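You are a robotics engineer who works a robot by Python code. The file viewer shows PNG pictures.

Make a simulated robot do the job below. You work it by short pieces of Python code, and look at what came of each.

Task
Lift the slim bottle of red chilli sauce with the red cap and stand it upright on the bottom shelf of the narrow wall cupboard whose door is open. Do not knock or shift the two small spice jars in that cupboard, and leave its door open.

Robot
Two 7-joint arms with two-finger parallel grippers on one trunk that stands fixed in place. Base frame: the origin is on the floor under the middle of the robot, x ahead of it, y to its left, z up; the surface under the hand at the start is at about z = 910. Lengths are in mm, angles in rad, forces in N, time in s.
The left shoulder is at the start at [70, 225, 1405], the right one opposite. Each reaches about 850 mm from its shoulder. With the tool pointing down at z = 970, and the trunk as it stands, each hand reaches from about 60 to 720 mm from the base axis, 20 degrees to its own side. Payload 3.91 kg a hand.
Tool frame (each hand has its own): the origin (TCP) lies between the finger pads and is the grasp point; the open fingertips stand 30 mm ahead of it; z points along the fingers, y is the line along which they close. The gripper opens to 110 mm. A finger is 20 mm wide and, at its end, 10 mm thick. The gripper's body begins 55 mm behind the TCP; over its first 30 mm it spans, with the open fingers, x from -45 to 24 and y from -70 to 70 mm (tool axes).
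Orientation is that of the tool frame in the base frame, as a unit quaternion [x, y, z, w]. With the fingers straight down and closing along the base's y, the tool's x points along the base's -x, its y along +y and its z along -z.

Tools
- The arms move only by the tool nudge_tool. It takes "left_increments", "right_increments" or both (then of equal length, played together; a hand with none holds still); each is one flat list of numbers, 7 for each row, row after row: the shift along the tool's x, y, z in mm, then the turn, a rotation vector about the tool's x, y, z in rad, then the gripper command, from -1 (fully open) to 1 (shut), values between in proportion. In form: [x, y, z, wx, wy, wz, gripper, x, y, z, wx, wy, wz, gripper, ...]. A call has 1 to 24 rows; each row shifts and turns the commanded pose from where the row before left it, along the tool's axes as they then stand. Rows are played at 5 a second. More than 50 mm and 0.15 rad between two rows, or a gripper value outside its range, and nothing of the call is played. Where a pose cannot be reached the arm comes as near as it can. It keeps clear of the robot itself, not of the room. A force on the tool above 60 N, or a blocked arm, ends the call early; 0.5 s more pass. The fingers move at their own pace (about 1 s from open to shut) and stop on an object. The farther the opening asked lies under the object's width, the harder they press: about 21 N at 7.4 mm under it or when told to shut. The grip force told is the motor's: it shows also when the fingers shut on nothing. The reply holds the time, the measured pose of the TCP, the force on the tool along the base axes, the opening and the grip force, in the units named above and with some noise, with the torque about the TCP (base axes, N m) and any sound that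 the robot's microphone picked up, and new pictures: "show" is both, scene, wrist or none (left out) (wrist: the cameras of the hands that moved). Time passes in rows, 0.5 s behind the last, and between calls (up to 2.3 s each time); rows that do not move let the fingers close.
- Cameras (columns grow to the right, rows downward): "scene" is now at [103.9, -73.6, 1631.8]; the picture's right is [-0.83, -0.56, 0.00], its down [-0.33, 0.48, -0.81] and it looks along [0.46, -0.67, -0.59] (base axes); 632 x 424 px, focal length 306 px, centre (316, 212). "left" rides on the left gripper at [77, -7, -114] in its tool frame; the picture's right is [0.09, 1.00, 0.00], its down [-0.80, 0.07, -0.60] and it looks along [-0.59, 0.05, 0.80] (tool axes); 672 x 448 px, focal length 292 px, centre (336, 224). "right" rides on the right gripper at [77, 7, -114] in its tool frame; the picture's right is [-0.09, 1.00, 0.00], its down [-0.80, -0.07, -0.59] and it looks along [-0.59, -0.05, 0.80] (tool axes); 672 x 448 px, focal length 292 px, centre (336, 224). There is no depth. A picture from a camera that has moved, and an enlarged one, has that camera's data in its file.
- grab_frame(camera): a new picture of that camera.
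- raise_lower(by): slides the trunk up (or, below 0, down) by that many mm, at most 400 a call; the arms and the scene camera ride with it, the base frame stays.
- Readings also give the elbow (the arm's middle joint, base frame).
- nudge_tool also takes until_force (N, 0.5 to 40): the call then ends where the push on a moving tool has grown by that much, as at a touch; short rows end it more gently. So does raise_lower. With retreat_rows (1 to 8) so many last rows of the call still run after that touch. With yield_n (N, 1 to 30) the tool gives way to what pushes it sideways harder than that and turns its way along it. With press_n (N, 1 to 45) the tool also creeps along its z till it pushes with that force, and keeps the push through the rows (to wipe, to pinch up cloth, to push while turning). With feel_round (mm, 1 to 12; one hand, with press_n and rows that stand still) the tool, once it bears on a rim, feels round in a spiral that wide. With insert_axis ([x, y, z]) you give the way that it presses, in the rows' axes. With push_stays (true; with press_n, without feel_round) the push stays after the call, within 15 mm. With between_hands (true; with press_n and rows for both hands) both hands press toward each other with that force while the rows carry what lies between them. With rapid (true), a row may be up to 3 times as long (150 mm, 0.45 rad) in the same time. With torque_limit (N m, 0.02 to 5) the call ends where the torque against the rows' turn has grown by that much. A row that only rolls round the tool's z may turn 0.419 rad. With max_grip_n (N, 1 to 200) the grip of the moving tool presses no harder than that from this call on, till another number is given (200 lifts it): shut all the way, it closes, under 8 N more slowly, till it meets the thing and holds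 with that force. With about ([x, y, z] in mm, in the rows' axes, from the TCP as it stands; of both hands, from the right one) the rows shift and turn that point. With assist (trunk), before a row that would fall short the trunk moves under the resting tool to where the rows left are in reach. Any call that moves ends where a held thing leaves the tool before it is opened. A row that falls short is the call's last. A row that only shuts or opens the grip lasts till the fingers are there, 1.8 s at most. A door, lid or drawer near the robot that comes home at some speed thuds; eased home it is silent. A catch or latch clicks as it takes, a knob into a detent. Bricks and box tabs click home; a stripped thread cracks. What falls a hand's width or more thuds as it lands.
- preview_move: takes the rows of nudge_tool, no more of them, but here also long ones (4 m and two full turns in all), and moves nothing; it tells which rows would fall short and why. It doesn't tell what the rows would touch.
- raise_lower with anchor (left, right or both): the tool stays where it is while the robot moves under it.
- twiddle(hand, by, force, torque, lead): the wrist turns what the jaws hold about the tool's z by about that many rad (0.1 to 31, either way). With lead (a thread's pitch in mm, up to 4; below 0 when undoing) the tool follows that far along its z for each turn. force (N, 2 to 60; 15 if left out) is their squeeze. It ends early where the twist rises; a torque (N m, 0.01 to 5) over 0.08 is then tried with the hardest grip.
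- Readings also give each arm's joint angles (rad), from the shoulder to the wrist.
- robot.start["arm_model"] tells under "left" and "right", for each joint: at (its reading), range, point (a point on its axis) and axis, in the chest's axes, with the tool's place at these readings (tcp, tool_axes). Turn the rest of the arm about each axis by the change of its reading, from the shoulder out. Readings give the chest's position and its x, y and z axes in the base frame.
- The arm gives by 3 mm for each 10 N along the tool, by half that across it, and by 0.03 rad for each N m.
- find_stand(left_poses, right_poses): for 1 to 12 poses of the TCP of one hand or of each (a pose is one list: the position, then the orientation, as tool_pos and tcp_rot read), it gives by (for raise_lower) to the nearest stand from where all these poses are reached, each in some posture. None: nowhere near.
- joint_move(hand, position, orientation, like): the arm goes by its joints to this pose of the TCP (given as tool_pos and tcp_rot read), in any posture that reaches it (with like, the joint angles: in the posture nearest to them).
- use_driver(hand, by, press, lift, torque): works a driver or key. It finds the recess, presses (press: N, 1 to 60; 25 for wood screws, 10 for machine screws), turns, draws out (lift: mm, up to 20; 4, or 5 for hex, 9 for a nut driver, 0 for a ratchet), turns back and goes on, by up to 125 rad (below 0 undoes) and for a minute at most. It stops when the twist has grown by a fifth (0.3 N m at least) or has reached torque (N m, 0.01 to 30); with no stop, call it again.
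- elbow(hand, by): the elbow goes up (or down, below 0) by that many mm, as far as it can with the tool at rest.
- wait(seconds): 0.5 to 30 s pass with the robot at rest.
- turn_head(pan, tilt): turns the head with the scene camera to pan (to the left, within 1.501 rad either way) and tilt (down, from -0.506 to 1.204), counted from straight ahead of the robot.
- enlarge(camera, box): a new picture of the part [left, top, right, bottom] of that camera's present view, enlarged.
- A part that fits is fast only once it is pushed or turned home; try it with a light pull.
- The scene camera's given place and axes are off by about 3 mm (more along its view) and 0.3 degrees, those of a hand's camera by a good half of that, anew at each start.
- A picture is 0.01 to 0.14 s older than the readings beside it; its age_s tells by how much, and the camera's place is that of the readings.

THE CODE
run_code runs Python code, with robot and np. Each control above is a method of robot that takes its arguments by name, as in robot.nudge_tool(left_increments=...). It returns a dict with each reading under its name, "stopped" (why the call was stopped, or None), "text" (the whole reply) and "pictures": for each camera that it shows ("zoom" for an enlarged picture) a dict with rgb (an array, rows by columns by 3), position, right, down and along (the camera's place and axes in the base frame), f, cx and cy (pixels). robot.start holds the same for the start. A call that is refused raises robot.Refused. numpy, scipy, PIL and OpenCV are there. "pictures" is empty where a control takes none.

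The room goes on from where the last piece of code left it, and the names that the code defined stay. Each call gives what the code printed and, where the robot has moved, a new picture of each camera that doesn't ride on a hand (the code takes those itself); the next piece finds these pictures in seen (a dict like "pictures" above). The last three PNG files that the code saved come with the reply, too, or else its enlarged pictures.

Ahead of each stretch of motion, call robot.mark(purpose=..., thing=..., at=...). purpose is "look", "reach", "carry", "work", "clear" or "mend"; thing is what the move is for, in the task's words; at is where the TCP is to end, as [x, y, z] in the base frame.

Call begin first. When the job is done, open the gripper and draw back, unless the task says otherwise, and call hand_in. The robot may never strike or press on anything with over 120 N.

Request:
begin()

```text
The code runs in /workdir/runs/start0.
clock: 0.0
left_tool_pos: [308.7, -6.2, 1616.4]
left_tcp_rot: [-0.001, 1.0, 0.0, -0.001]
left_contact_force: [0.6, -0.5, 0.7]
left_torque: [0.03, 0.0, 0.01]
left_grip_width: 109.7
left_finger_force: 0.1
left_joint angles: [2.862, 0.22, -2.087, 1.351, 0.946, 2.009, -1.211]
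left_elbow: [162.6, 273.1, 1689.8]
right_tool_pos: [294.2, -418.4, 1620.6]
right_tcp_rot: [0.0, 1.0, 0.0, -0.001]
right_contact_force: [-0.9, 0.3, -0.2]
right_torque: [-0.01, -0.04, -0.04]
right_grip_width: 110.2
right_finger_force: 0.0
right_joint angles: [2.946, -0.325, 2.136, 1.459, -0.904, 2.009, 1.283]
right_elbow: [136.7, -146.2, 1689.1]
trunk travel left (down, up): [-900.0, 40.0]
chest position: [2.1, -1.7, 1405.6]
chest axes: [[1.0, 0.0004, -0.0026], [-0.0004, 1.0, 0.0008], [0.0026, -0.0008, 1.0]]
head pan, tilt: [-0.97, 0.625]
at 0 s; pictures: scene
```

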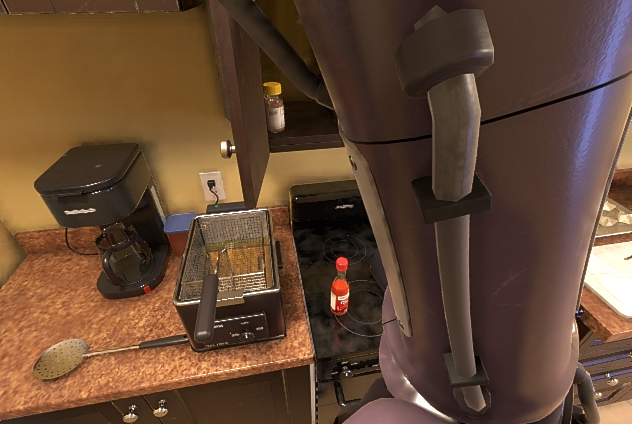

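```python
import json
from PIL import Image
print(robot.start.keys())
print(robot.start['text'])
print(json.dumps(robot.start['arm_model'],default=lambda o:np.asarray(o).tolist()))
P={}
for c in ['scene','left','right']:
    r=robot.grab_frame(camera=c)
    p=r['pictures'][c]; P[c]=p
    print(c,{k:v for k,v in p.items() if k!='rgb'})
    Image.fromarray(p['rgb']).resize((p['rgb'].shape[1]*2,p['rgb'].shape[0]*2),Image.LANCZOS).save(f'{c}0.png')
```

```text
dict_keys(['stopped', 'text', 'clock', 'left_tool_pos', 'left_tcp_rot', 'left_contact_force', 'left_torque', 'left_grip_width', 'left_finger_force', 'left_joint angles', 'left_elbow', 'right_tool_pos', 'right_tcp_rot', 'right_contact_force', 'right_torque', 'right_grip_width', 'right_finger_force', 'right_joint angles', 'right_elbow', 'trunk travel left (down, up)', 'chest position', 'chest axes', 'head pan, tilt', 'pictures', 'arm_model'])
clock: 0.0
left_tool_pos: [308.7, -6.2, 1616.4]
left_tcp_rot: [-0.001, 1.0, 0.0, -0.001]
left_contact_force: [0.6, -0.5, 0.7]
left_torque: [0.03, 0.0, 0.01]
left_grip_width: 109.7
left_finger_force: 0.1
left_joint angles: [2.862, 0.22, -2.087, 1.351, 0.946, 2.009, -1.211]
left_elbow: [162.6, 273.1, 1689.8]
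right_tool_pos: [294.2, -418.4, 1620.6]
right_tcp_rot: [0.0, 1.0, 0.0, -0.001]
right_contact_force: [-0.9, 0.3, -0.2]
right_torque: [-0.01, -0.04, -0.04]
right_grip_width: 110.2
right_finger_force: 0.0
right_joint angles: [2.946, -0.325, 2.136, 1.459, -0.904, 2.009, 1.283]
right_elbow: [136.7, -146.2, 1689.1]
trunk travel left (down, up): [-900.0, 40.0]
chest position: [2.1, -1.7, 1405.6]
chest axes: [[1.0, 0.0004, -0.0026], [-0.0004, 1.0, 0.0008], [0.0026, -0.0008, 1.0]]
head pan, tilt: [-0.97, 0.625]
{"left": {"at": [2.86251, 0.21904, -2.08724, 1.35123, 0.94632, 2.0087, -1.21056], "range": [[-1.15192, 2.96706], [-0.40143, 2.56563], [-2.56563, 2.56563], [0.03491, 2.51327], [-1.46608, 1.46608], [-2.00713, 2.00713], [-3.00197, 3.00197]], "point": [[66.3, 156.1, 0.3], [66.3, 226.1, 0.2], [90.3, 245.7, 84.7], [156.7, 274.5, 282.8], [322.6, 59.9, 372.5], [298.6, -3.7, 404.2], [298.8, -3.7, 349.2]], "axis": [[0.0, -1.0, 0.0008], [-0.962, 0.0002, 0.2729], [-0.2664, -0.2181, -0.9389], [0.8073, 0.4817, -0.3409], [-0.1453, -0.3976, -0.906], [0.936, -0.3519, 0.0043], [-0.0043, 0.0009, 1.0]], "slides": [false, false, false, false, false, false, false], "tcp": [299.4, -3.8, 214.2], "tool_axes": [[-1.0, -0.0005, -0.0043], [-0.0005, 1.0, -0.0009], [0.0043, -0.0009, -1.0]]}, "right": {"at": [2.94577, -0.32515, 2.13558, 1.45857, -0.90373, 2.00905, 1.28352], "range": [[-1.15192, 2.96706], [-0.40143, 2.56563], [-2.56563, 2.56563], [0.03491, 2.51327], [-1.46608, 1.46608], [-2.00713, 2.00713], [-3.00197, 3.00197]], "point": [[66.3, -153.9, 0.5], [66.3, -223.9, 0.5], [82.7, -195.1, 84.2], [132.4, -143.9, 282.7], [304.0, -352.2, 376.5], [284.6, -417.3, 408.3], [284.9, -417.3, 353.3]], "axis": [[0.0, -1.0, 0.0008], [0.9814, -0.0001, -0.192], [0.1819, 0.3202, 0.9297], [0.7961, 0.507, -0.3304],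 [0.1162, 0.4078, 0.9057], [0.9591, -0.2829, 0.0043], [0.0043, -0.0008, -1.0]], "slides": [false, false, false, false, false, false, false], "tcp": [285.4, -417.4, 218.3], "tool_axes": [[-1.0, -0.0004, -0.0043], [-0.0004, 1.0, -0.0008], [0.0043, -0.0008, -1.0]]}}
scene {'position': array([ 103.9,  -73.6, 1631.8]), 'right': array([-0.8252, -0.5649,  0.0018]), 'down': array([-0.3322,  0.4827, -0.8103]), 'along': array([ 0.4569, -0.6693, -0.586 ]), 'f': 305.6, 'cx': 316.0, 'cy': 212.0, 'age_s': 0.018}
left {'position': array([ 230.6,  -13. , 1731.9]), 'right': array([-8.88e-02,  9.96e-01,  2.00e-04]), 'down': array([0.8014, 0.0713, 0.5937]), 'along': array([ 0.5914,  0.053 , -0.8047]), 'f': 291.5, 'cx': 336.0, 'cy': 224.0, 'age_s': 0.028}
right {'position': array([ 216.7, -412.5, 1735.4]), 'right': array([ 0.0875,  0.9962, -0.0013]), 'down': array([ 0.8022, -0.0696,  0.5929]), 'along': array([ 0.5906, -0.0528, -0.8052]), 'f': 291.5, 'cx': 336.0, 'cy': 224.0, 'age_s': 0.042}
at 0 s; pictures: scene0.png, left0.png, right0.png
```

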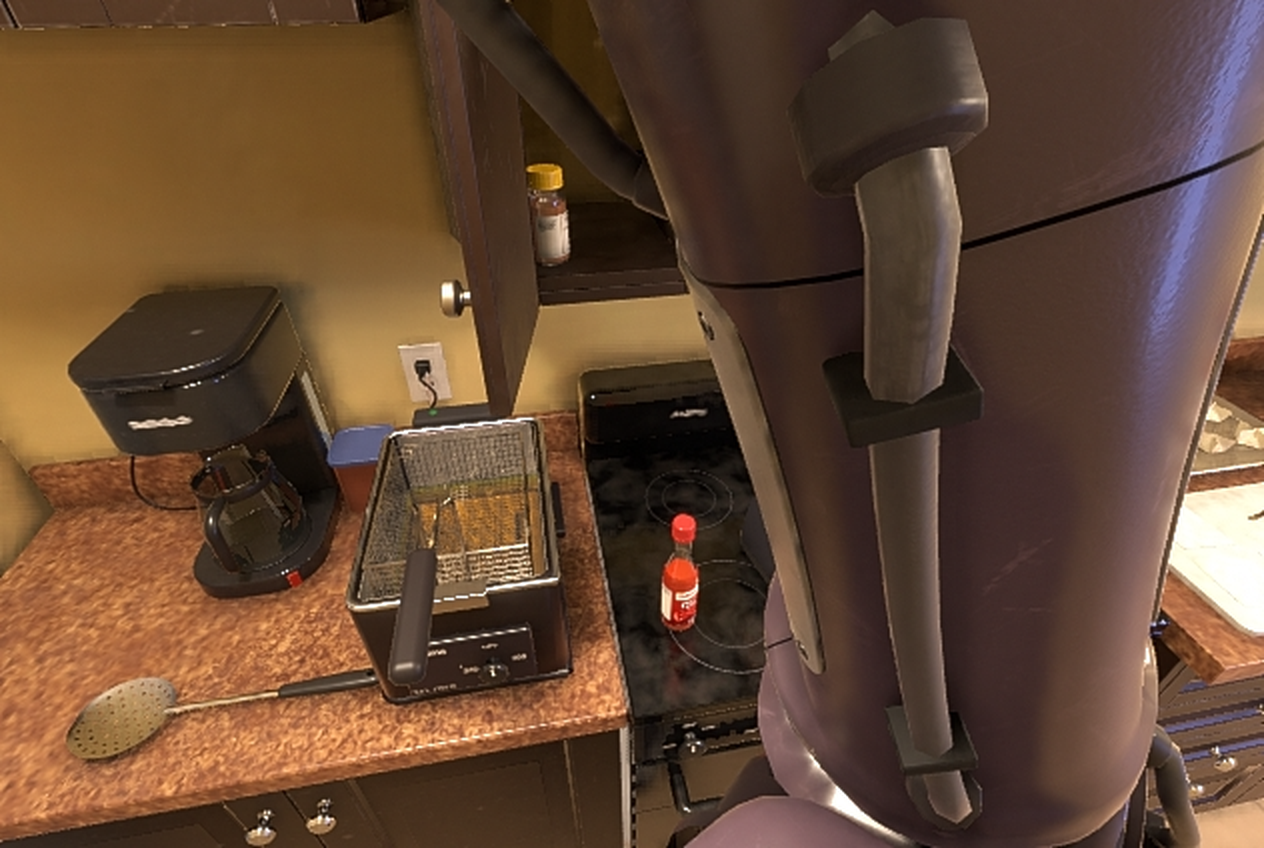

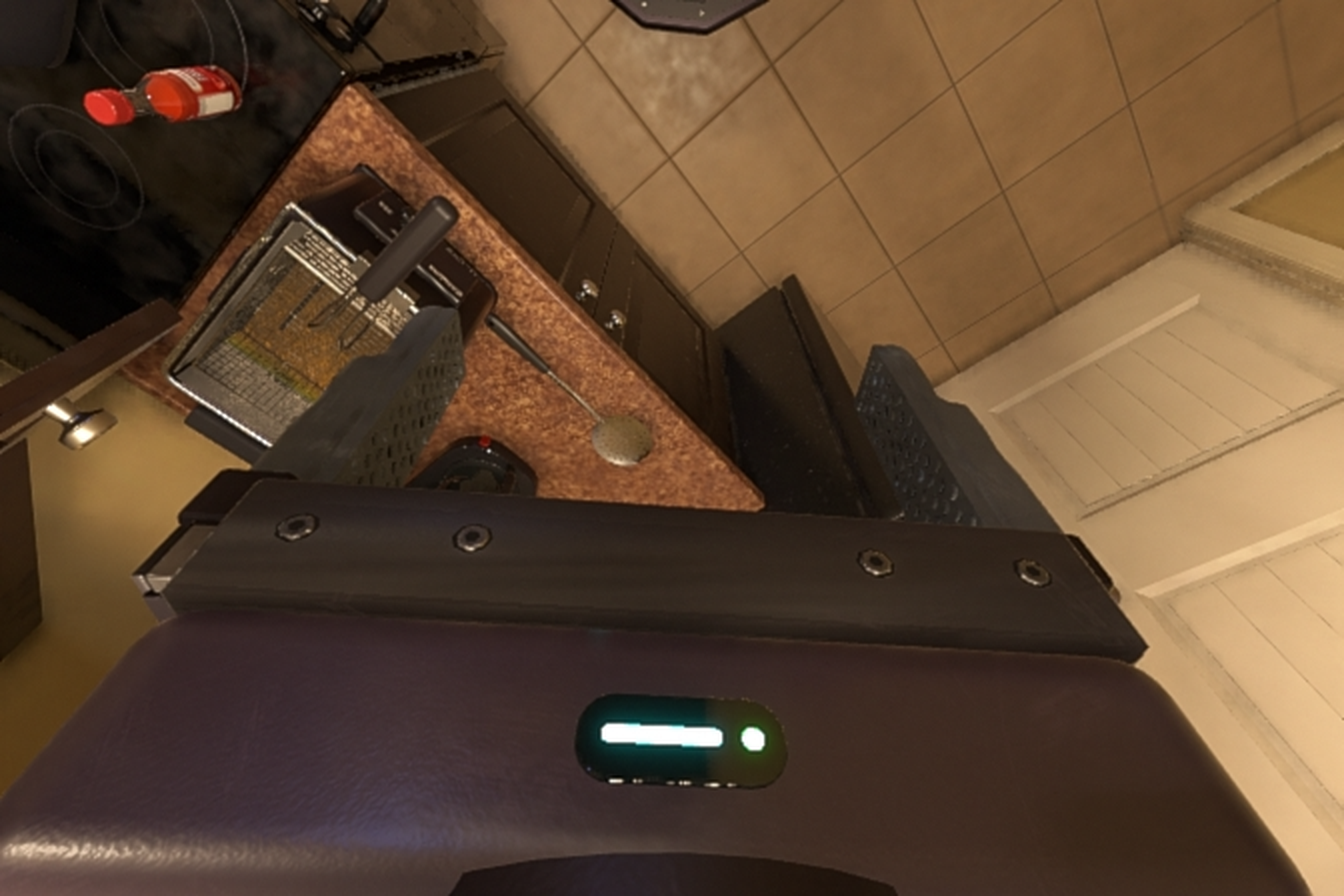

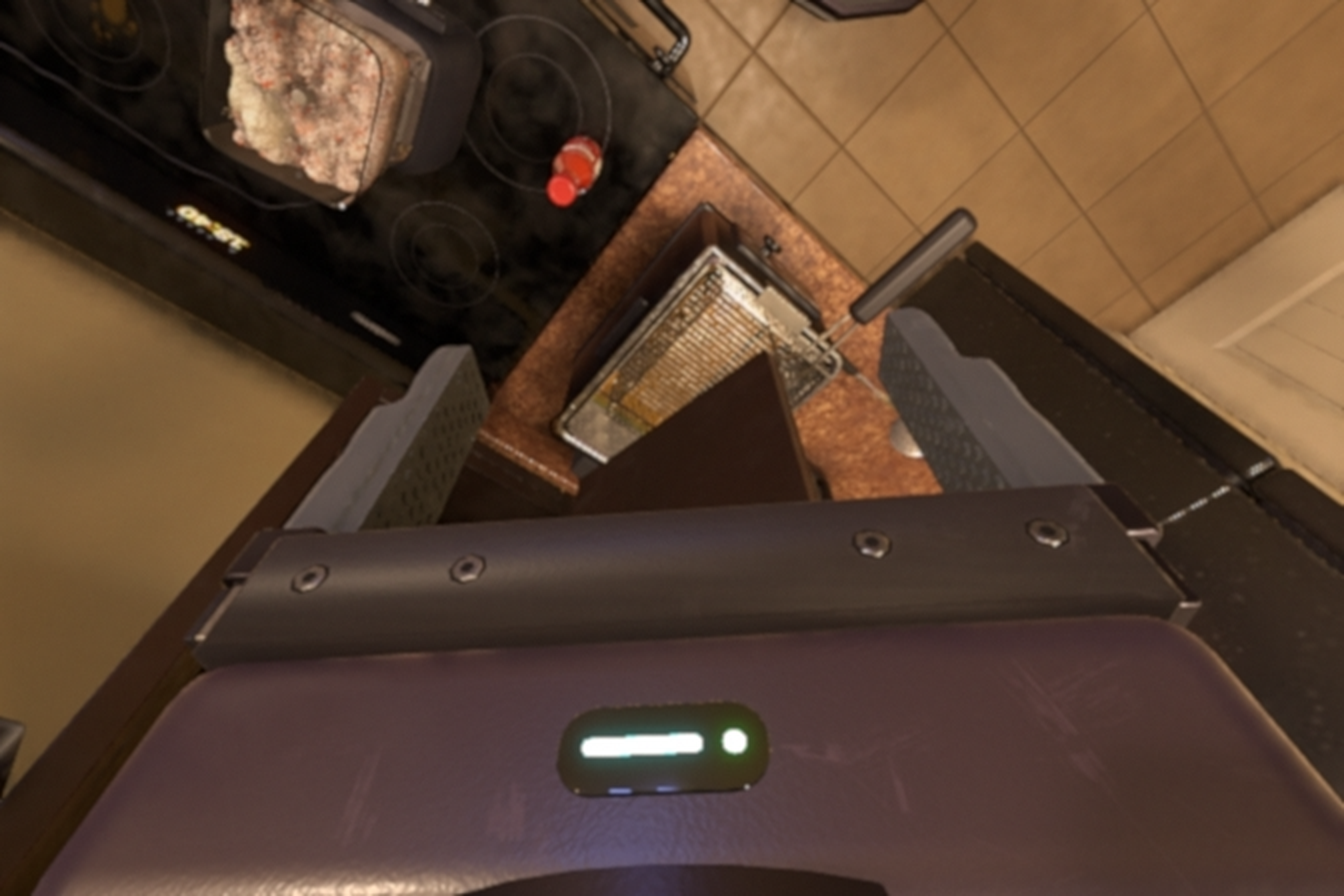

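```python
from scipy.spatial.transform import Rotation as Rot
np.set_printoptions(precision=3,suppress=True)
def ray(p,u,v):
    d=p['along']+p['right']*(u-p['cx'])/p['f']+p['down']*(v-p['cy'])/p['f']
    return np.array(p['position'],float),d/np.linalg.norm(d)
def tri(*obs):
    A=np.zeros((3,3));b=np.zeros(3);rs=[]
    for p,u,v in obs:
        o,d=ray(p,u,v);M=np.eye(3)-np.outer(d,d);A+=M;b+=M@o;rs.append((o,M))
    x=np.linalg.solve(A,b)
    return x,[float(np.linalg.norm(M@(x-o)).round(1)) for o,M in rs]
def onz(p,u,v,z):
    o,d=ray(p,u,v);return o+d*(z-o[2])/d[2]
def proj(p,X):
    d=np.asarray(X,float)-p['position'];z=d@p['along']
    return np.array([p['cx']+p['f']*(d@p['right'])/z,p['cy']+p['f']*(d@p['down'])/z])
def zoom(c,box,name=None):
    r=robot.enlarge(camera=c,box=box);p=r['pictures']['zoom']
    if name: Image.fromarray(p['rgb']).save(name)
    return p
print('cap',tri((P['scene'],683/2,521/2),(P['left'],100/2,105/2),(P['right'],561/2,190/2)))
print('counter corner',tri((P['scene'],627/2,716/2),(P['left'],350/2,84/2),(P['right'],699/2,128/2)))
Z1=zoom('scene',[306,245,376,325],'z1.png')
Z2=zoom('scene',[200,0,380,220],'z2.png')
Z3=zoom('left',[30,10,140,80],'z3.png')
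for z in (Z1,Z2,Z3): print(z['rgb'].shape,{k:v for k,v in z.items() if k!='rgb'})
```

```text
cap (array([ 344.101, -534.72 , 1113.564]), [3.1, 3.9, 1.1])
counter corner (array([ 327.761, -389.902,  918.054]), [1.9, 1.7, 0.5])
(424, 632, 3) {'position': array([ 103.9,  -73.6, 1631.8]), 'right': array([-0.825, -0.565,  0.002]), 'down': array([-0.332,  0.483, -0.81 ]), 'along': array([ 0.457, -0.669, -0.586]), 'f': 1619.6, 'cx': 183.5, 'cy': -174.9, 'age_s': 0.018}
(424, 632, 3) {'position': array([ 103.9,  -73.6, 1631.8]), 'right': array([-0.825, -0.565,  0.002]), 'down': array([-0.332,  0.483, -0.81 ]), 'along': array([ 0.457, -0.669, -0.586]), 'f': 589.0, 'cx': 366.1, 'cy': 408.6, 'age_s': 0.018}
(448, 672, 3) {'position': array([ 230.6,  -13. , 1731.9]), 'right': array([-0.089,  0.996,  0.   ]), 'down': array([0.801, 0.071, 0.594]), 'along': array([ 0.591,  0.053, -0.805]), 'f': 1781.0, 'cx': 1869.4, 'cy': 1317.5, 'age_s': 0.028}
at 0 s; pictures: z1.png, z2.png, z3.png
```

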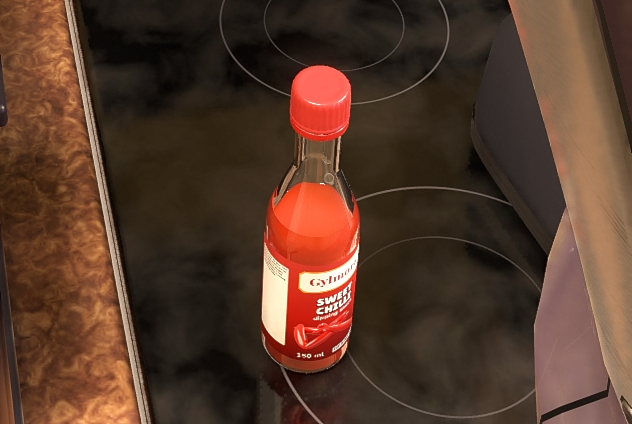

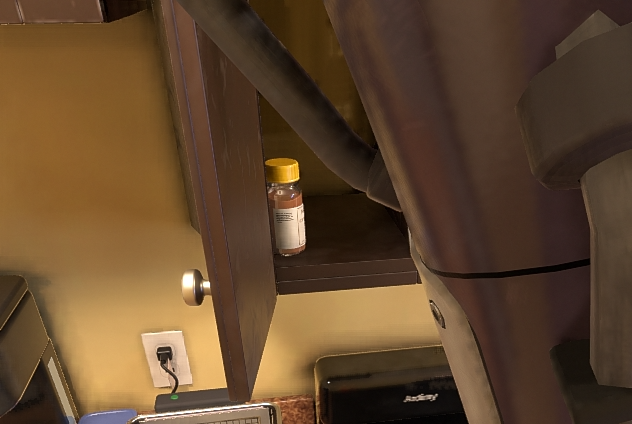

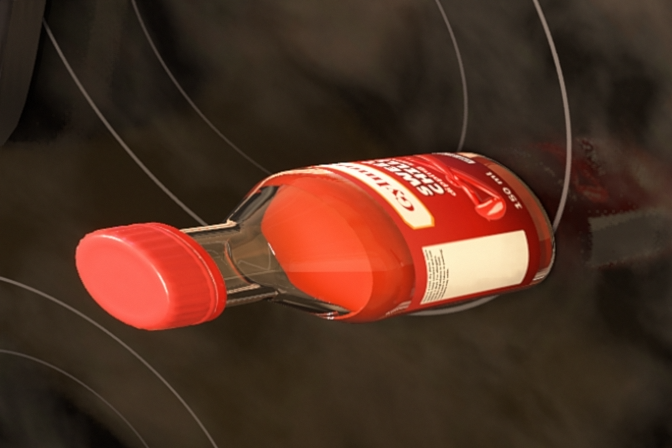

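```python
Z4=zoom('right',[240,50,352,125],'z4.png')
Z5=zoom('right',[150,130,450,330],'z5.png')
Z6=zoom('left',[0,130,150,230],'z6.png')
print('cap',tri((Z1,321,85),(Z3,125,281)))
for nm,p,pts in [('scene',P['scene'],[(0,830),(300,778),(627,716),(580,455),(52,510),(545,452)]),('left',P['left'],[(350,84),(763,497),(186,290)]),('right',P['right'],[(699,128),(876,300),(490,400),(490,445),(575,490)])]:
    for u,v in pts: print(nm,u,v,onz(p,u/2,v/2,915))
```

```text
cap (array([ 344.055, -532.042, 1115.735]), [2.1, 2.1])
scene 0 830 [797.401  76.28  915.   ]
scene 300 778 [ 587.563 -129.839  915.   ]
scene 627 716 [ 328.517 -393.331  915.   ]
scene 580 455 [ 687.004 -755.552  915.   ]
scene 52 510 [1322.771 -140.321  915.   ]
scene 545 452 [ 746.839 -725.318  915.   ]
left 350 84 [ 327.952 -389.397  915.   ]
left 763 497 [928.581 219.111 915.   ]
left 186 290 [ 609.744 -686.816  915.   ]
right 699 128 [ 328.682 -389.616  915.   ]
right 876 300 [ 574.98  -143.555  915.   ]
right 490 400 [ 694.592 -756.632  915.   ]
right 490 445 [ 784.546 -781.582  915.   ]
right 575 490 [ 898.868 -653.111  915.   ]
at 0 s; pictures: z4.png, z5.png, z6.png
```

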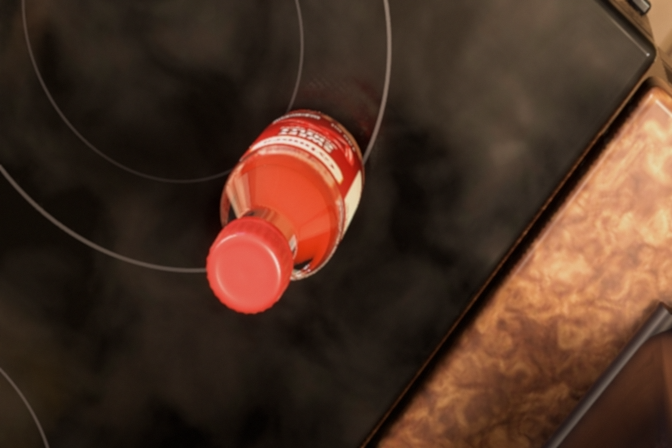

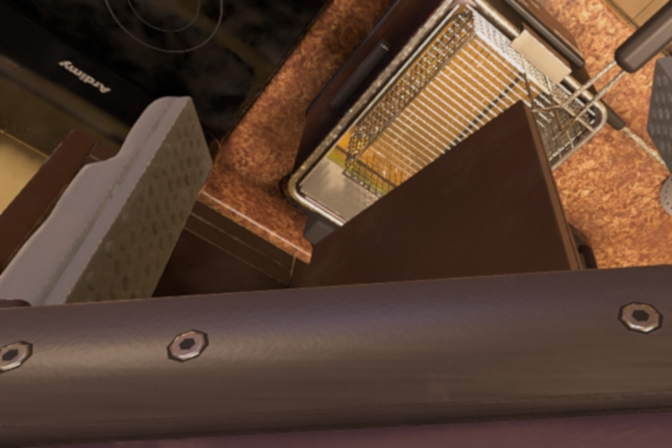

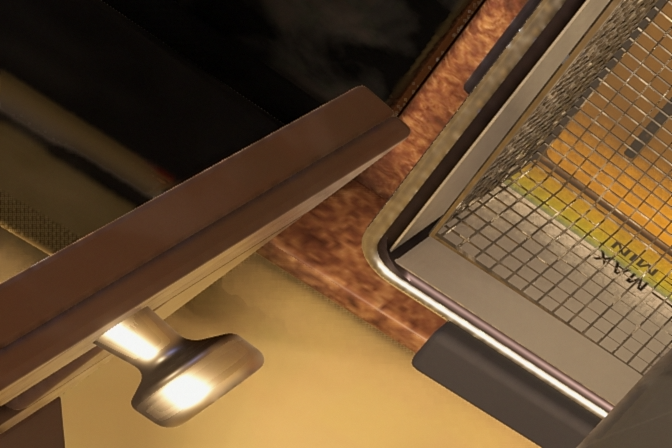

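```python
def K(X):
    X=np.asarray(X,float);return np.array([(X[0]-X[1])/2**.5,(X[0]+X[1])/2**.5,X[2]])
def B(d,s,z): return np.array([(d+s)/2**.5,(s-d)/2**.5,z])
def show(n,t): print(n,t[0],'K',K(t[0]),t[1])
show('cap',tri((Z1,321,85),(Z3,125,281),(Z4,246,272)))
show('door inner bottom corner',tri((Z2,251,402),(Z6,360,87),(Z5,522,100)))
show('door inner bottom corner',tri((Z6,360,87),(Z5,522,100)))
show('door outer bottom corner',tri((Z2,230,403),(Z6,410,133)))
show('knob',tri((Z2,192,287),(Z6,200,382)))
show('hinge bottom',tri((Z2,277,294),(Z5,312,252)))
def ond(p,u,v,dd):
    o,d=ray(p,u,v);ko,kd=K(o),K(d);return ko+kd*(dd-ko[0])/kd[0]
def ons(p,u,v,ss):
    o,d=ray(p,u,v);ko,kd=K(o),K(d);return ko+kd*(ss-ko[1])/kd[1]
for z in (1340,1360,1380,1400):
    print(z)
    for nm,p,u,v in [('botL',Z2,277,294),('botR',Z2,418,284),('topL',Z2,275,268),('topR',Z2,412,258),('back',Z2,330,196),('jar base',Z2,291,249),('R botL',Z5,312,252),('R bot',Z5,203,191),('R side',Z5,72,130),('R side2',Z5,100,140)]:
        print('  ',nm,K(onz(p,u,v,z)))
print(K(robot.start['right_tool_pos']),K(robot.start['left_tool_pos']),K(P['scene']['position']))
```

```text
cap [ 345.345 -535.248 1112.157] K [ 622.674 -134.282 1112.157] [2.1, 2.3, 0.3]
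door inner bottom corner [ 422.077 -360.286 1337.131] K [ 553.214   43.693 1337.131] [1.5, 1.0, 0.8]
door inner bottom corner [ 422.841 -359.755 1336.454] K [ 553.379   44.609 1336.454] [0.3, 0.3]
door outer bottom corner [ 438.684 -352.835 1333.892] K [ 559.689   60.705 1333.892] [0.3, 0.3]
knob [ 470.655 -359.622 1431.365] K [ 587.094   78.513 1431.365] [1.1, 1.1]
hinge bottom [ 532.313 -522.003 1348.404] K [ 745.514    7.29  1348.404] [0.7, 0.7]
1340
   botL [ 762.943    6.311 1340.   ]
   botR [ 760.63 -161.16 1340.  ]
   topL [ 840.328    3.925 1340.   ]
   topR [ 841.636 -174.302 1340.   ]
   back [1134.787 -106.13  1340.   ]
   jar base [ 902.195  -21.307 1340.   ]
   R botL [ 752.493   11.164 1340.   ]
   R bot [ 755.739  -83.617 1340.   ]
   R side [ 768.345 -178.115 1340.   ]
   R side2 [ 763.461 -159.96  1340.   ]
1360
   botL [ 719.254    7.347 1360.   ]
   botR [ 717.099 -148.645 1360.   ]
   topL [ 791.335    5.124 1360.   ]
   topR [ 792.553 -160.886 1360.   ]
   back [1065.612  -97.388 1360.   ]
   jar base [ 848.961  -18.378 1360.   ]
   R botL [ 736.935    3.596 1360.   ]
   R bot [ 740.017  -86.391 1360.   ]
   R side [ 751.985 -176.109 1360.   ]
   R side2 [ 747.348 -158.872 1360.   ]
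1380
   botL [ 675.564    8.383 1380.   ]
   botR [ 673.568 -136.131 1380.   ]
   topL [ 742.341    6.324 1380.   ]
   topR [ 743.47  -147.471 1380.   ]
   back [ 996.436  -88.645 1380.   ]
   jar base [ 795.727  -15.449 1380.   ]
   R botL [ 721.377   -3.972 1380.   ]
   R bot [ 724.295  -89.164 1380.   ]
   R side [ 735.626 -174.103 1380.   ]
   R side2 [ 731.236 -157.784 1380.   ]
1400
   botL [ 631.874    9.419 1400.   ]
   botR [ 630.037 -123.617 1400.   ]
   topL [ 693.347    7.523 1400.   ]
   topR [ 694.386 -134.056 1400.   ]
   back [ 927.26   -79.902 1400.   ]
   jar base [ 742.493  -12.52  1400.   ]
   R botL [ 705.819  -11.54  1400.   ]
   R bot [ 708.573  -91.938 1400.   ]
   R side [ 719.266 -172.096 1400.   ]
   R side2 [ 715.123 -156.696 1400.   ]
[ 503.884  -87.823 1620.6  ] [ 222.668  213.9   1616.4  ] [ 125.511   21.425 1631.8  ]
at 0 s; pictures: none, as the robot has not moved
```

```python
from PIL import ImageDraw
from scipy.optimize import least_squares
AM=robot.start['arm_model']['right']
CH_P=np.array(robot.start['chest position']);CH_R=np.array(robot.start['chest axes']).T
at=np.array(AM['at']);rng=np.array(AM['range']);pts0=np.array(AM['point']);ax0=np.array(AM['axis']);ax0/=np.linalg.norm(ax0,axis=1)[:,None]
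def fk(q,dz=0):
    R=np.eye(3);t=np.zeros(3);J=[];A=[]
    for i in range(7):
        J.append(R@pts0[i]+t);A.append(R@ax0[i])
        Ri=Rot.from_rotvec(ax0[i]*(q[i]-at[i])).as_matrix()
        t=R@(pts0[i]-Ri@pts0[i])+t;R=R@Ri
    p=R@np.array(AM['tcp'])+t;Rt=R@np.array(AM['tool_axes']).T
    o=CH_P+[0,0,dz]
    return CH_R@p+o,CH_R@Rt,np.array(J)@CH_R.T+o
q0=np.array(robot.start['right_joint angles'])
print(fk(q0)); print(fk(np.zeros(7)))
def Rtool(pitch=0,yaw=0,up=1):
    a=-np.pi/4+yaw
    z=np.array([np.cos(a)*np.cos(pitch),np.sin(a)*np.cos(pitch),-np.sin(pitch)])
    y=np.array([np.sin(a),-np.cos(a),0])*up
    return np.column_stack([np.cross(y,z),y,z])
def ik(p,R,qs,dz=0,w=1e-3):
    def f(q):
        pp,RR,_=fk(q,dz)
        return np.r_[(pp-p)/100,Rot.from_matrix(RR@R.T).as_rotvec()*2,w*(q-qs)]
    s=least_squares(f,np.clip(qs,rng[:,0]+1e-3,rng[:,1]-1e-3),bounds=(rng[:,0],rng[:,1]))
    return s.x,np.linalg.norm(s.fun[:6])
rs=np.random.RandomState(0)
for nm,p in [('grasp',B(622,-134,995)),('place',B(795,-97,1455))]:
  for up in (1,):
    print(nm,up);S=[]
    for k in range(25):
        q,e=ik(p,Rtool(0,0,up),rs.uniform(rng[:,0],rng[:,1]))
        if e<0.01:S.append(q)
    S.sort(key=lambda q:q[1])
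    for q in S: print('  ',q,K(fk(q)[2][3]).round())
# bottle overlay
def overlay(Z,c,prof,name):
    im=Image.fromarray(Z['rgb']).resize((Z['rgb'].shape[1]*2,Z['rgb'].shape[0]*2),Image.LANCZOS);D=ImageDraw.Draw(im)
    for z,r in prof:
        pp=[tuple(2*proj(Z,[c[0]+r*np.cos(a),c[1]+r*np.sin(a),z])) for a in np.linspace(0,2*np.pi,60)]
        D.line(pp,fill=(0,255,0))
    im.save(name)
prof=[(920,25),(970,25),(1020,25),(1112,13)]
overlay(Z1,(345,-535),prof,'z1.png');overlay(Z3,(345,-535),prof,'z3.png');overlay(Z4,(345,-535),prof,'z4.png')
```

```text
(array([ 288.229, -419.139, 1622.675]), array([[-1.   , -0.001,  0.002],
       [-0.001,  1.   ,  0.   ],
       [-0.002,  0.   , -1.   ]]), array([[  68.463, -155.574, 1405.804],
       [  68.491, -225.574, 1405.748],
       [  85.079, -196.847, 1489.437],
       [ 135.237, -145.812, 1687.865],
       [ 307.221, -354.134, 1780.913],
       [ 287.928, -419.284, 1812.677],
       [ 288.084, -419.213, 1757.676]]))
(array([  68.578, -225.564,  555.823]), array([[-1., -0.,  0.],
       [-0.,  1., -0.],
       [-0., -0., -1.]]), array([[  68.463, -155.574, 1405.804],
       [  68.48 , -225.574, 1405.859],
       [  68.461, -225.6  , 1315.836],
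       [  88.476, -225.536, 1105.852],
       [  68.559, -225.555,  820.829],
       [  68.568, -225.505,  745.825],
       [  68.637, -225.559,  690.824]]))
grasp 1
   [ 0.58  -0.401  2.088  1.571 -1.152 -0.08   2.453] [ 240.   64. 1164.]
   [ 0.58  -0.401  2.088  1.571 -1.152 -0.08   2.453] [ 240.   64. 1164.]
   [ 0.58  -0.401  2.088  1.571 -1.152 -0.08   2.453] [ 240.   64. 1164.]
   [-0.422 -0.202  0.642  1.695  0.129  0.316 -3.002] [  98. -152. 1129.]
   [-0.422 -0.202  0.642  1.695  0.129  0.316 -3.002] [  98. -152. 1129.]
   [-0.588  0.211  0.186  1.647  0.724  0.18  -2.615] [ 152. -261. 1152.]
   [-0.588  0.212  0.185  1.647  0.725  0.18  -2.614] [ 152. -261. 1152.]
   [-0.601  0.416 -0.018  1.609  0.961  0.058 -2.461] [ 195. -295. 1168.]
   [-0.575  0.59  -0.211  1.572  1.145 -0.074 -2.347] [ 238. -312. 1184.]
   [-0.575  0.59  -0.211  1.572  1.145 -0.074 -2.347] [ 238. -312. 1184.]
   [-0.37   0.9   -0.729  1.491  1.466 -0.399 -2.168] [ 328. -312. 1217.]
   [ 0.948  1.033 -2.209  1.531 -1.32  -2.007  0.897] [ 475. -196. 1298.]
   [ 0.947  1.033 -2.209  1.531 -1.32  -2.007  0.897] [ 475. -196. 1298.]
   [ 0.947  1.033 -2.209  1.531 -1.32  -2.007  0.897] [ 475. -196. 1298.]
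   [ 2.771  2.242  2.413  1.492  1.466 -0.399 -2.168] [ 328. -312. 1217.]
   [ 2.771  2.242  2.413  1.492  1.466 -0.399 -2.168] [ 328. -312. 1217.]
place 1
   [ 1.81  -0.362  1.583  1.97   0.225 -0.795  1.233] [ 344.  148. 1474.]
   [ 1.883 -0.357  1.645  1.971  0.213 -0.787  1.165] [ 341.  144. 1493.]
   [ 2.1   -0.315  1.83   1.972  0.173 -0.766  0.958] [ 335.  121. 1548.]
   [ 1.346 -0.301  1.194  1.969  0.273 -0.853  1.695] [ 360.  142. 1348.]
   [ 1.167 -0.229  1.052  1.969  0.276 -0.879  1.899] [ 367.  121. 1299.]
   [ 0.906 -0.068  0.863  1.969  0.254 -0.921  2.253] [ 377.   66. 1231.]
   [ 0.864 -0.035  0.836  1.97   0.246 -0.928  2.317] [ 378.   54. 1221.]
   [ 0.803  0.015  0.798  1.97   0.233 -0.938  2.414] [ 381.   35. 1208.]
   [ 0.669  0.142  0.725  1.971  0.192 -0.959  2.647] [ 385.  -13. 1184.]
   [ 0.509  0.314  0.66   1.973  0.124 -0.978  2.953] [ 388.  -78. 1168.]
   [ 0.01   0.872  0.65   1.973 -0.126 -0.978 -2.388] [ 388. -266. 1222.]
   [-0.117  0.976  0.696  1.972 -0.166 -0.968 -2.216] [ 387. -294. 1248.]
   [-0.255  1.065  0.763  1.971 -0.197 -0.957 -2.067] [ 384. -315. 1273.]
   [ 2.342  1.895 -2.005  1.969 -0.252 -0.924 -1.719] [ 378. -352. 1345.]
   [ 0.856  1.959 -0.824  1.968 -0.275 -0.857 -1.171] [ 361. -358. 1482.]
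   [ 0.469  2.146 -0.613  1.969 -0.255 -0.822 -0.899] [ 352. -332. 1550.]
   [ 0.378  2.216 -0.584  1.97  -0.245 -0.811 -0.809] [ 348. -319. 1571.]
   [ 0.355  2.236 -0.578  1.97  -0.242 -0.808 -0.784] [ 347. -315. 1577.]
   [ 0.189  2.397 -0.561  1.971 -0.21  -0.785 -0.586] [ 341. -277. 1619.]
   [ 0.043  2.566 -0.581  1.972 -0.17  -0.765 -0.385] [ 334. -229. 1652.]
   [ 0.043  2.566 -0.581  1.972 -0.17  -0.765 -0.385] [ 334. -229. 1652.]
at 0 s; pictures: z1.png, z3.png, z4.png
```

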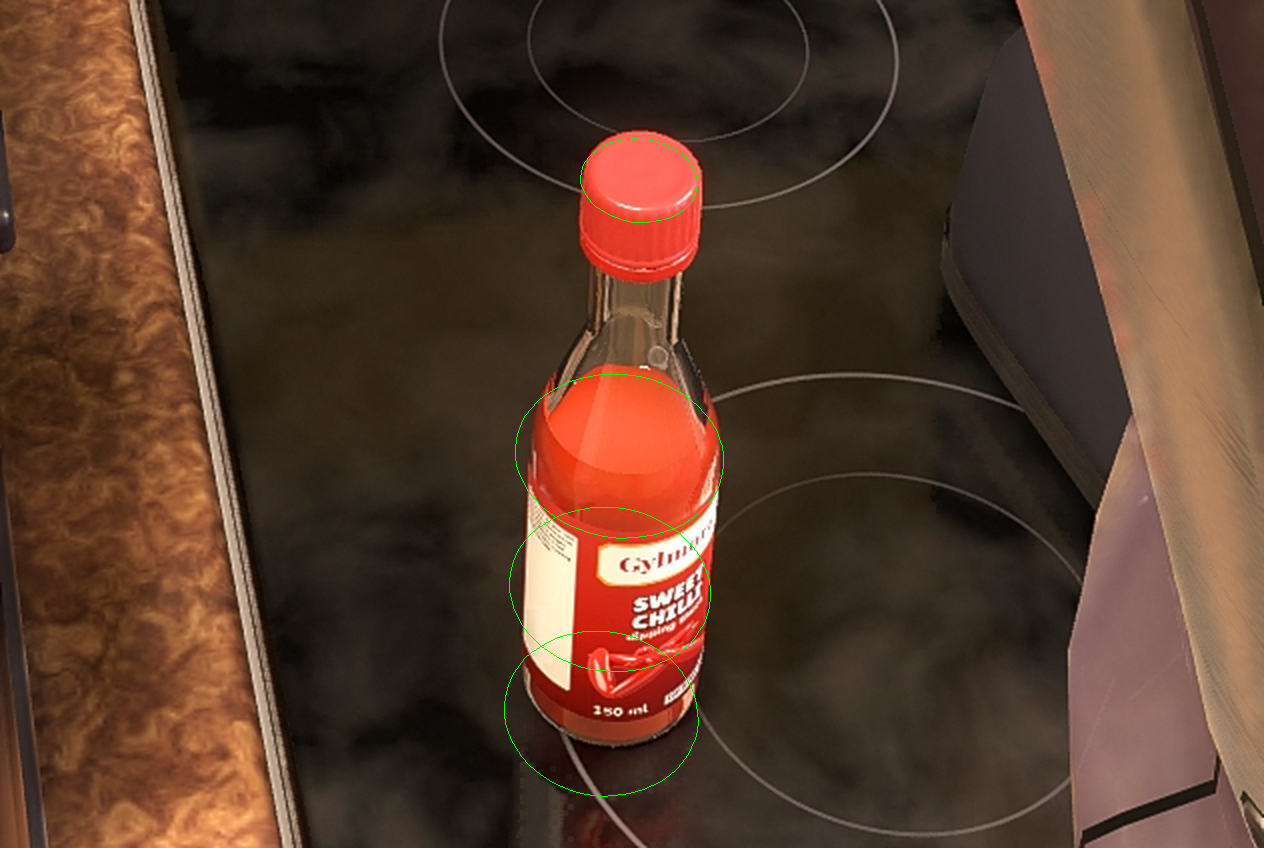

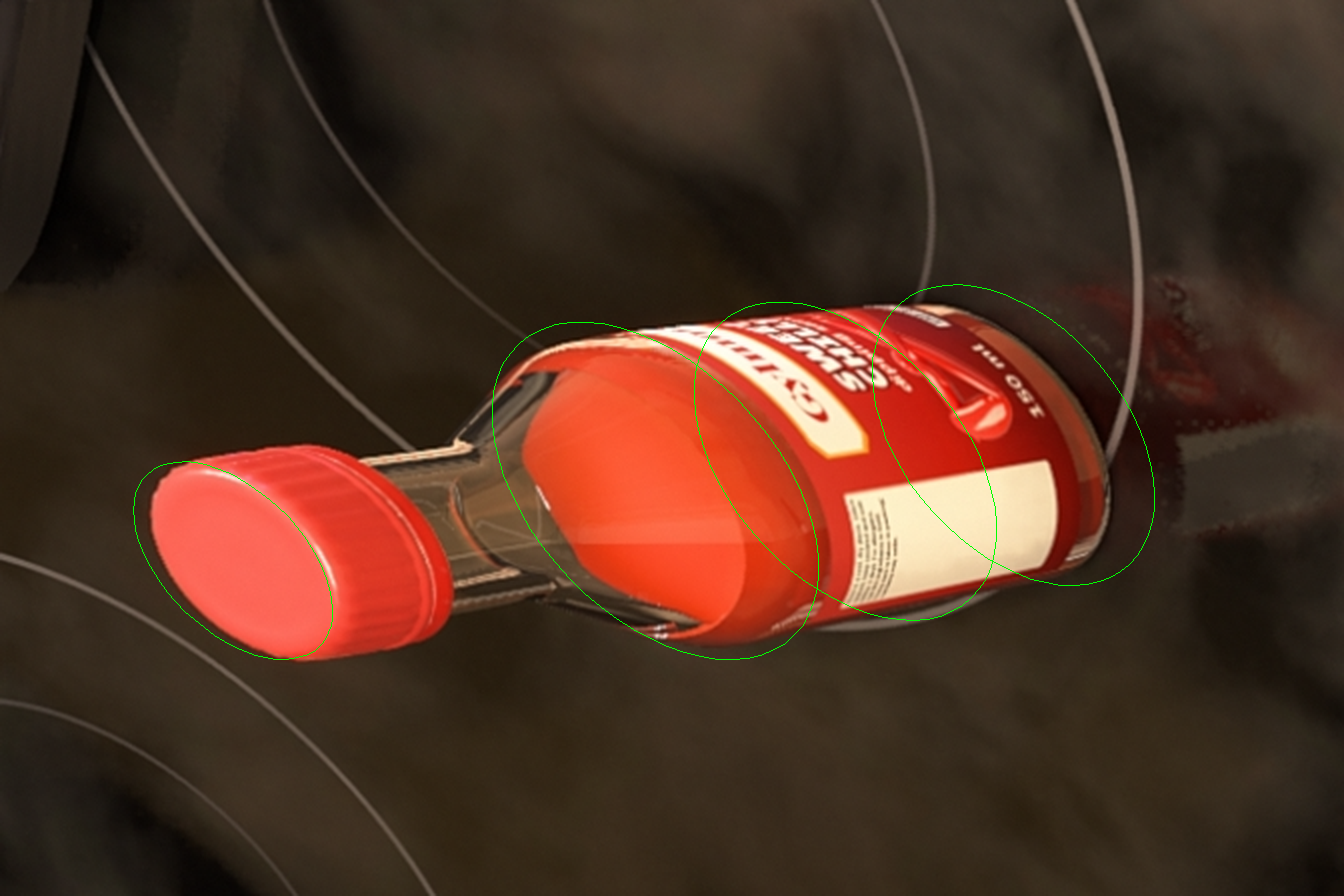

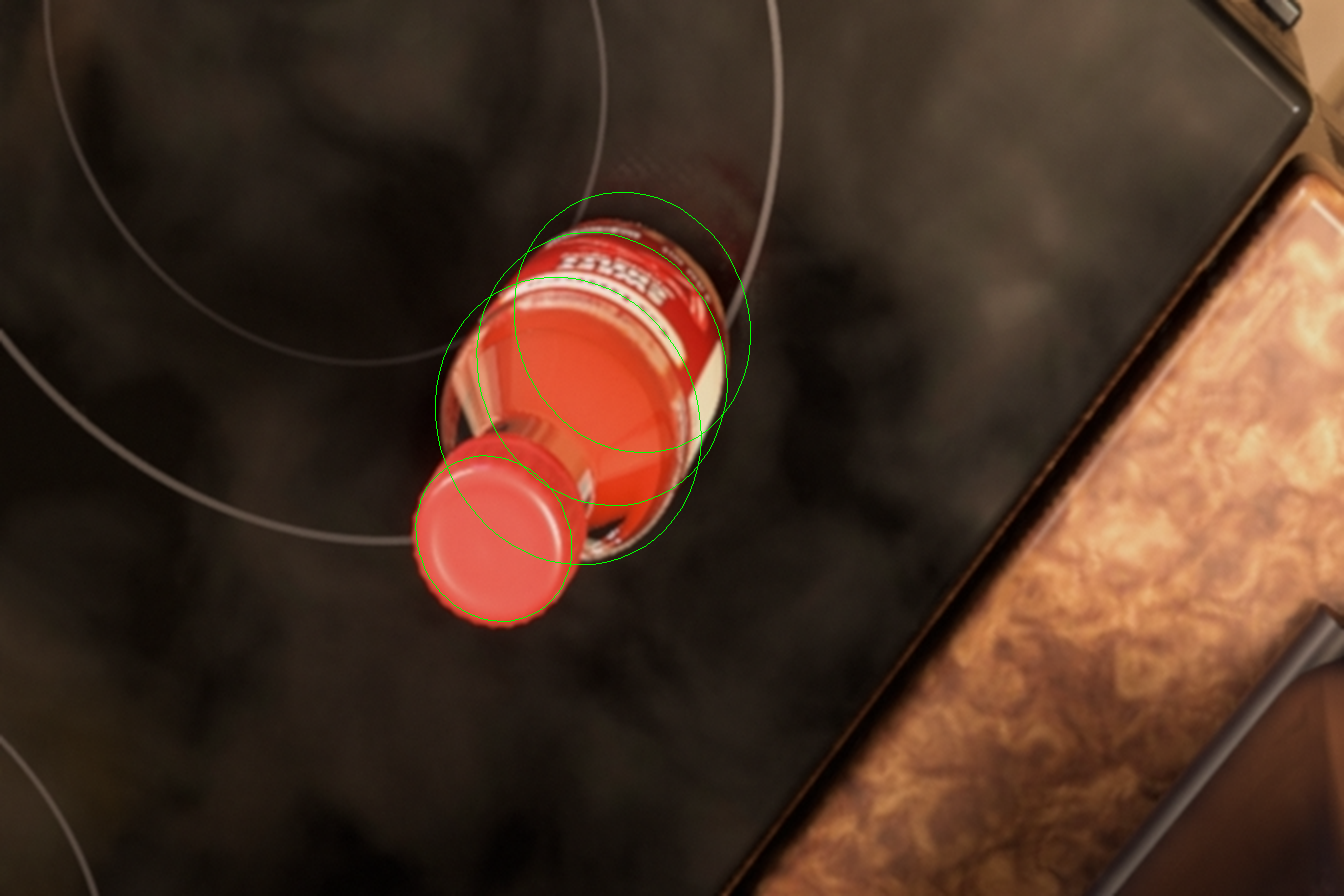

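```python
show('fryer handle end',tri((P['scene'],405/2,672/2),(P['left'],445/2,208/2),(P['right'],962/2,220/2)))
show('fryer top corner',tri((P['scene'],556/2,580/2),(P['left'],290/2,205/2),(P['right'],714/2,248/2)))
show('stove corner',tri((P['left'],343/2,75/2),(Z4,657,55)))
show('oven handle',tri((P['scene'],683/2,802/2),(P['right'],685/2,40/2)))
for u,v in [(480,50),(455,160),(345,207),(430,60)]:
    print([K(onz(P['right'],u/2,v/2,z)) for z in (932,1000,1080)])
print(K(onz(Z1,472,133,932)),K(onz(Z1,548,255,932)))
def path_report(qa,qb,n=13):
    pa,pb=fk(qa)[0],fk(qb)[0]
    for t in np.linspace(0,1,n):
        q=qa+(qb-qa)*t;p,R,J=fk(q)
        u=np.clip((p-pa)@(pb-pa)/((pb-pa)@(pb-pa)),0,1)
        print(f'{t:.2f} tcp',K(p).round(),'wrist',K(J[5]).round(),'elb',K(J[3]).round(),'cam',K(p+R@[77,7,-114]).round(),'z',K(R[:,2]).round(2),'dev',round(np.linalg.norm(p-pa-u*(pb-pa))))
qpre,e=ik(B(545,-134,1010),Rtool(0),np.array([-0.6,0.42,-0.02,1.61,0.96,0.06,-2.46]));print(qpre,e)
path_report(q0,qpre)
def rows_to(p0,R0,poses,grip):
    rows=[]
    for i,(p,R) in enumerate(poses):
        g=grip[i] if hasattr(grip,'__len__') else grip
        rows.append(np.r_[R0.T@(p-p0),Rot.from_matrix(R0.T@R).as_rotvec(),g]);p0,R0=p,R
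    return np.array(rows)
p0=np.array(robot.start['right_tool_pos']);R0=Rot.from_quat(robot.start['right_tcp_rot']).as_matrix()
for up in (1,-1):
    rows=rows_to(p0,R0,[(B(545,-134,1010),Rtool(0 if up==1 else .4,0,up))],-1);print(rows)
    r=robot.preview_move(right_increments=rows.ravel().tolist());print(r)
```

```text
fryer handle end [ 371.277 -186.069 1238.107] K [ 394.103  130.962 1238.107] [2.5, 2.0, 1.4]
fryer top corner [ 416.701 -386.052 1109.435] K [ 567.632   21.672 1109.435] [0.9, 0.9, 0.4]
stove corner [ 317.216 -388.825  929.115] K [499.246 -50.635 929.115] [0.6, 0.6]
oven handle [ 242.99  -397.694  790.778] K [ 453.032 -109.392  790.778] [2.3, 2.3]
[array([ 608.128, -288.384,  932.   ]), array([ 594.313, -275.694, 1000.   ]), array([ 578.06 , -260.764, 1080.   ])]
[array([ 730.074, -256.183,  932.   ]), array([ 705.938, -246.218, 1000.   ]), array([ 677.543, -234.495, 1080.   ])]
[array([ 873.97 , -340.278,  932.   ]), array([ 837.654, -323.195, 1000.   ]), array([ 794.93 , -303.098, 1080.   ])]
[array([ 653.528, -327.744,  932.   ]), array([ 635.87 , -311.722, 1000.   ]), array([ 615.097, -292.873, 1080.   ])]
[ 744.225 -267.162  932.   ] [ 651.639 -278.5    932.   ]
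[-0.781  0.353 -0.086  1.797  1.081  0.121 -2.528] 1.6033278141478696e-07
0.00 tcp [ 500.  -93. 1623.] wrist [ 500.  -93. 1813.] elb [ 199.   -7. 1688.] cam [ 441. -142. 1737.] z [ 0.  0. -1.] dev 0
0.08 tcp [ 543. -145. 1563.] wrist [ 582.  -85. 1739.] elb [ 270.   38. 1659.] cam [ 527. -169. 1698.] z [-0.2  -0.32 -0.93] dev 62
0.17 tcp [ 566. -200. 1527.] wrist [ 637.  -89. 1663.] elb [ 332.   75. 1607.] cam [ 600. -191. 1660.] z [-0.37 -0.59 -0.72] dev 117
0.25 tcp [ 579. -247. 1516.] wrist [ 670.  -99. 1594.] elb [ 380.   99. 1534.] cam [ 660. -204. 1619.] z [-0.48 -0.78 -0.41] dev 162
0.33 tcp [ 593. -273. 1526.] wrist [ 686. -108. 1536.] elb [ 411.  106. 1449.] cam [ 705. -208. 1572.] z [-0.49 -0.87 -0.05] dev 193
0.42 tcp [ 615. -273. 1543.] wrist [ 692. -108. 1486.] elb [ 422.   95. 1360.] cam [ 731. -204. 1519.] z [-0.41 -0.86  0.3 ] dev 205
0.50 tcp [ 646. -245. 1549.] wrist [ 691.  -98. 1437.] elb [ 414.   65. 1274.] cam [ 738. -193. 1461.] z [-0.24 -0.77  0.59] dev 203
0.58 tcp [ 682. -197. 1530.] wrist [ 683.  -80. 1380.] elb [ 387.   17. 1201.] cam [ 726. -177. 1400.] z [-0.   -0.62  0.79] dev 200
0.67 tcp [ 714. -141. 1473.] wrist [ 663.  -59. 1310.] elb [ 347.  -43. 1148.] cam [ 696. -159. 1338.] z [ 0.27 -0.43  0.86] dev 206
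0.75 tcp [ 727.  -92. 1379.] wrist [ 624.  -47. 1226.] elb [ 297. -112. 1119.] cam [ 651. -140. 1274.] z [ 0.54 -0.24  0.81] dev 209
0.83 tcp [ 708.  -68. 1255.] wrist [ 560.  -52. 1137.] elb [ 243. -185. 1116.] cam [ 592. -127. 1209.] z [ 0.78 -0.08  0.62] dev 187
0.92 tcp [ 648.  -80. 1123.] wrist [ 469.  -81. 1059.] elb [ 192. -254. 1142.] cam [ 519. -125. 1145.] z [0.94 0.   0.34] dev 120
1.00 tcp [ 545. -134. 1010.] wrist [ 355. -134. 1010.] elb [ 150. -314. 1191.] cam [ 431. -141. 1087.] z [1. 0. 0.] dev 0
[[  2.358 -61.726 610.606   1.762   0.728  -1.758  -1.   ]]
{'stopped': None, 'text': "right hand would fall short: row 1 (row 1: the arm would meet the robot's body; short by 599.0 mm and 2.531 rad; another posture of the arm reaches the last pose; with assist the robot looks for a place from which the rows are in reach)", 'right hand would fall short': "row 1 (row 1: the arm would meet the robot's body; short by 599.0 mm and 2.531 rad; another posture of the arm reaches the last pose; with assist the robot looks for a place from which the rows are in reach)", 'pictures': {}}
[[  2.358 -61.726 610.606   0.458  -1.109   0.692  -1.   ]]
{'stopped': None, 'text': 'right hand would fall short: row 1 (row 1: joint 1, 5 at its end (1 is at the shoulder); short by 569.0 mm and 1.274 rad; another posture of the arm reaches the last pose; with assist the robot looks for a place from which the rows are in reach)', 'right hand would fall short': 'row 1 (row 1: joint 1, 5 at its end (1 is at the shoulder); short by 569.0 mm and 1.274 rad; another posture of the arm reaches the last pose; with assist the robot looks for a place from which the rows are in reach)', 'pictures': {}}
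at 0 s; pictures: scene
```

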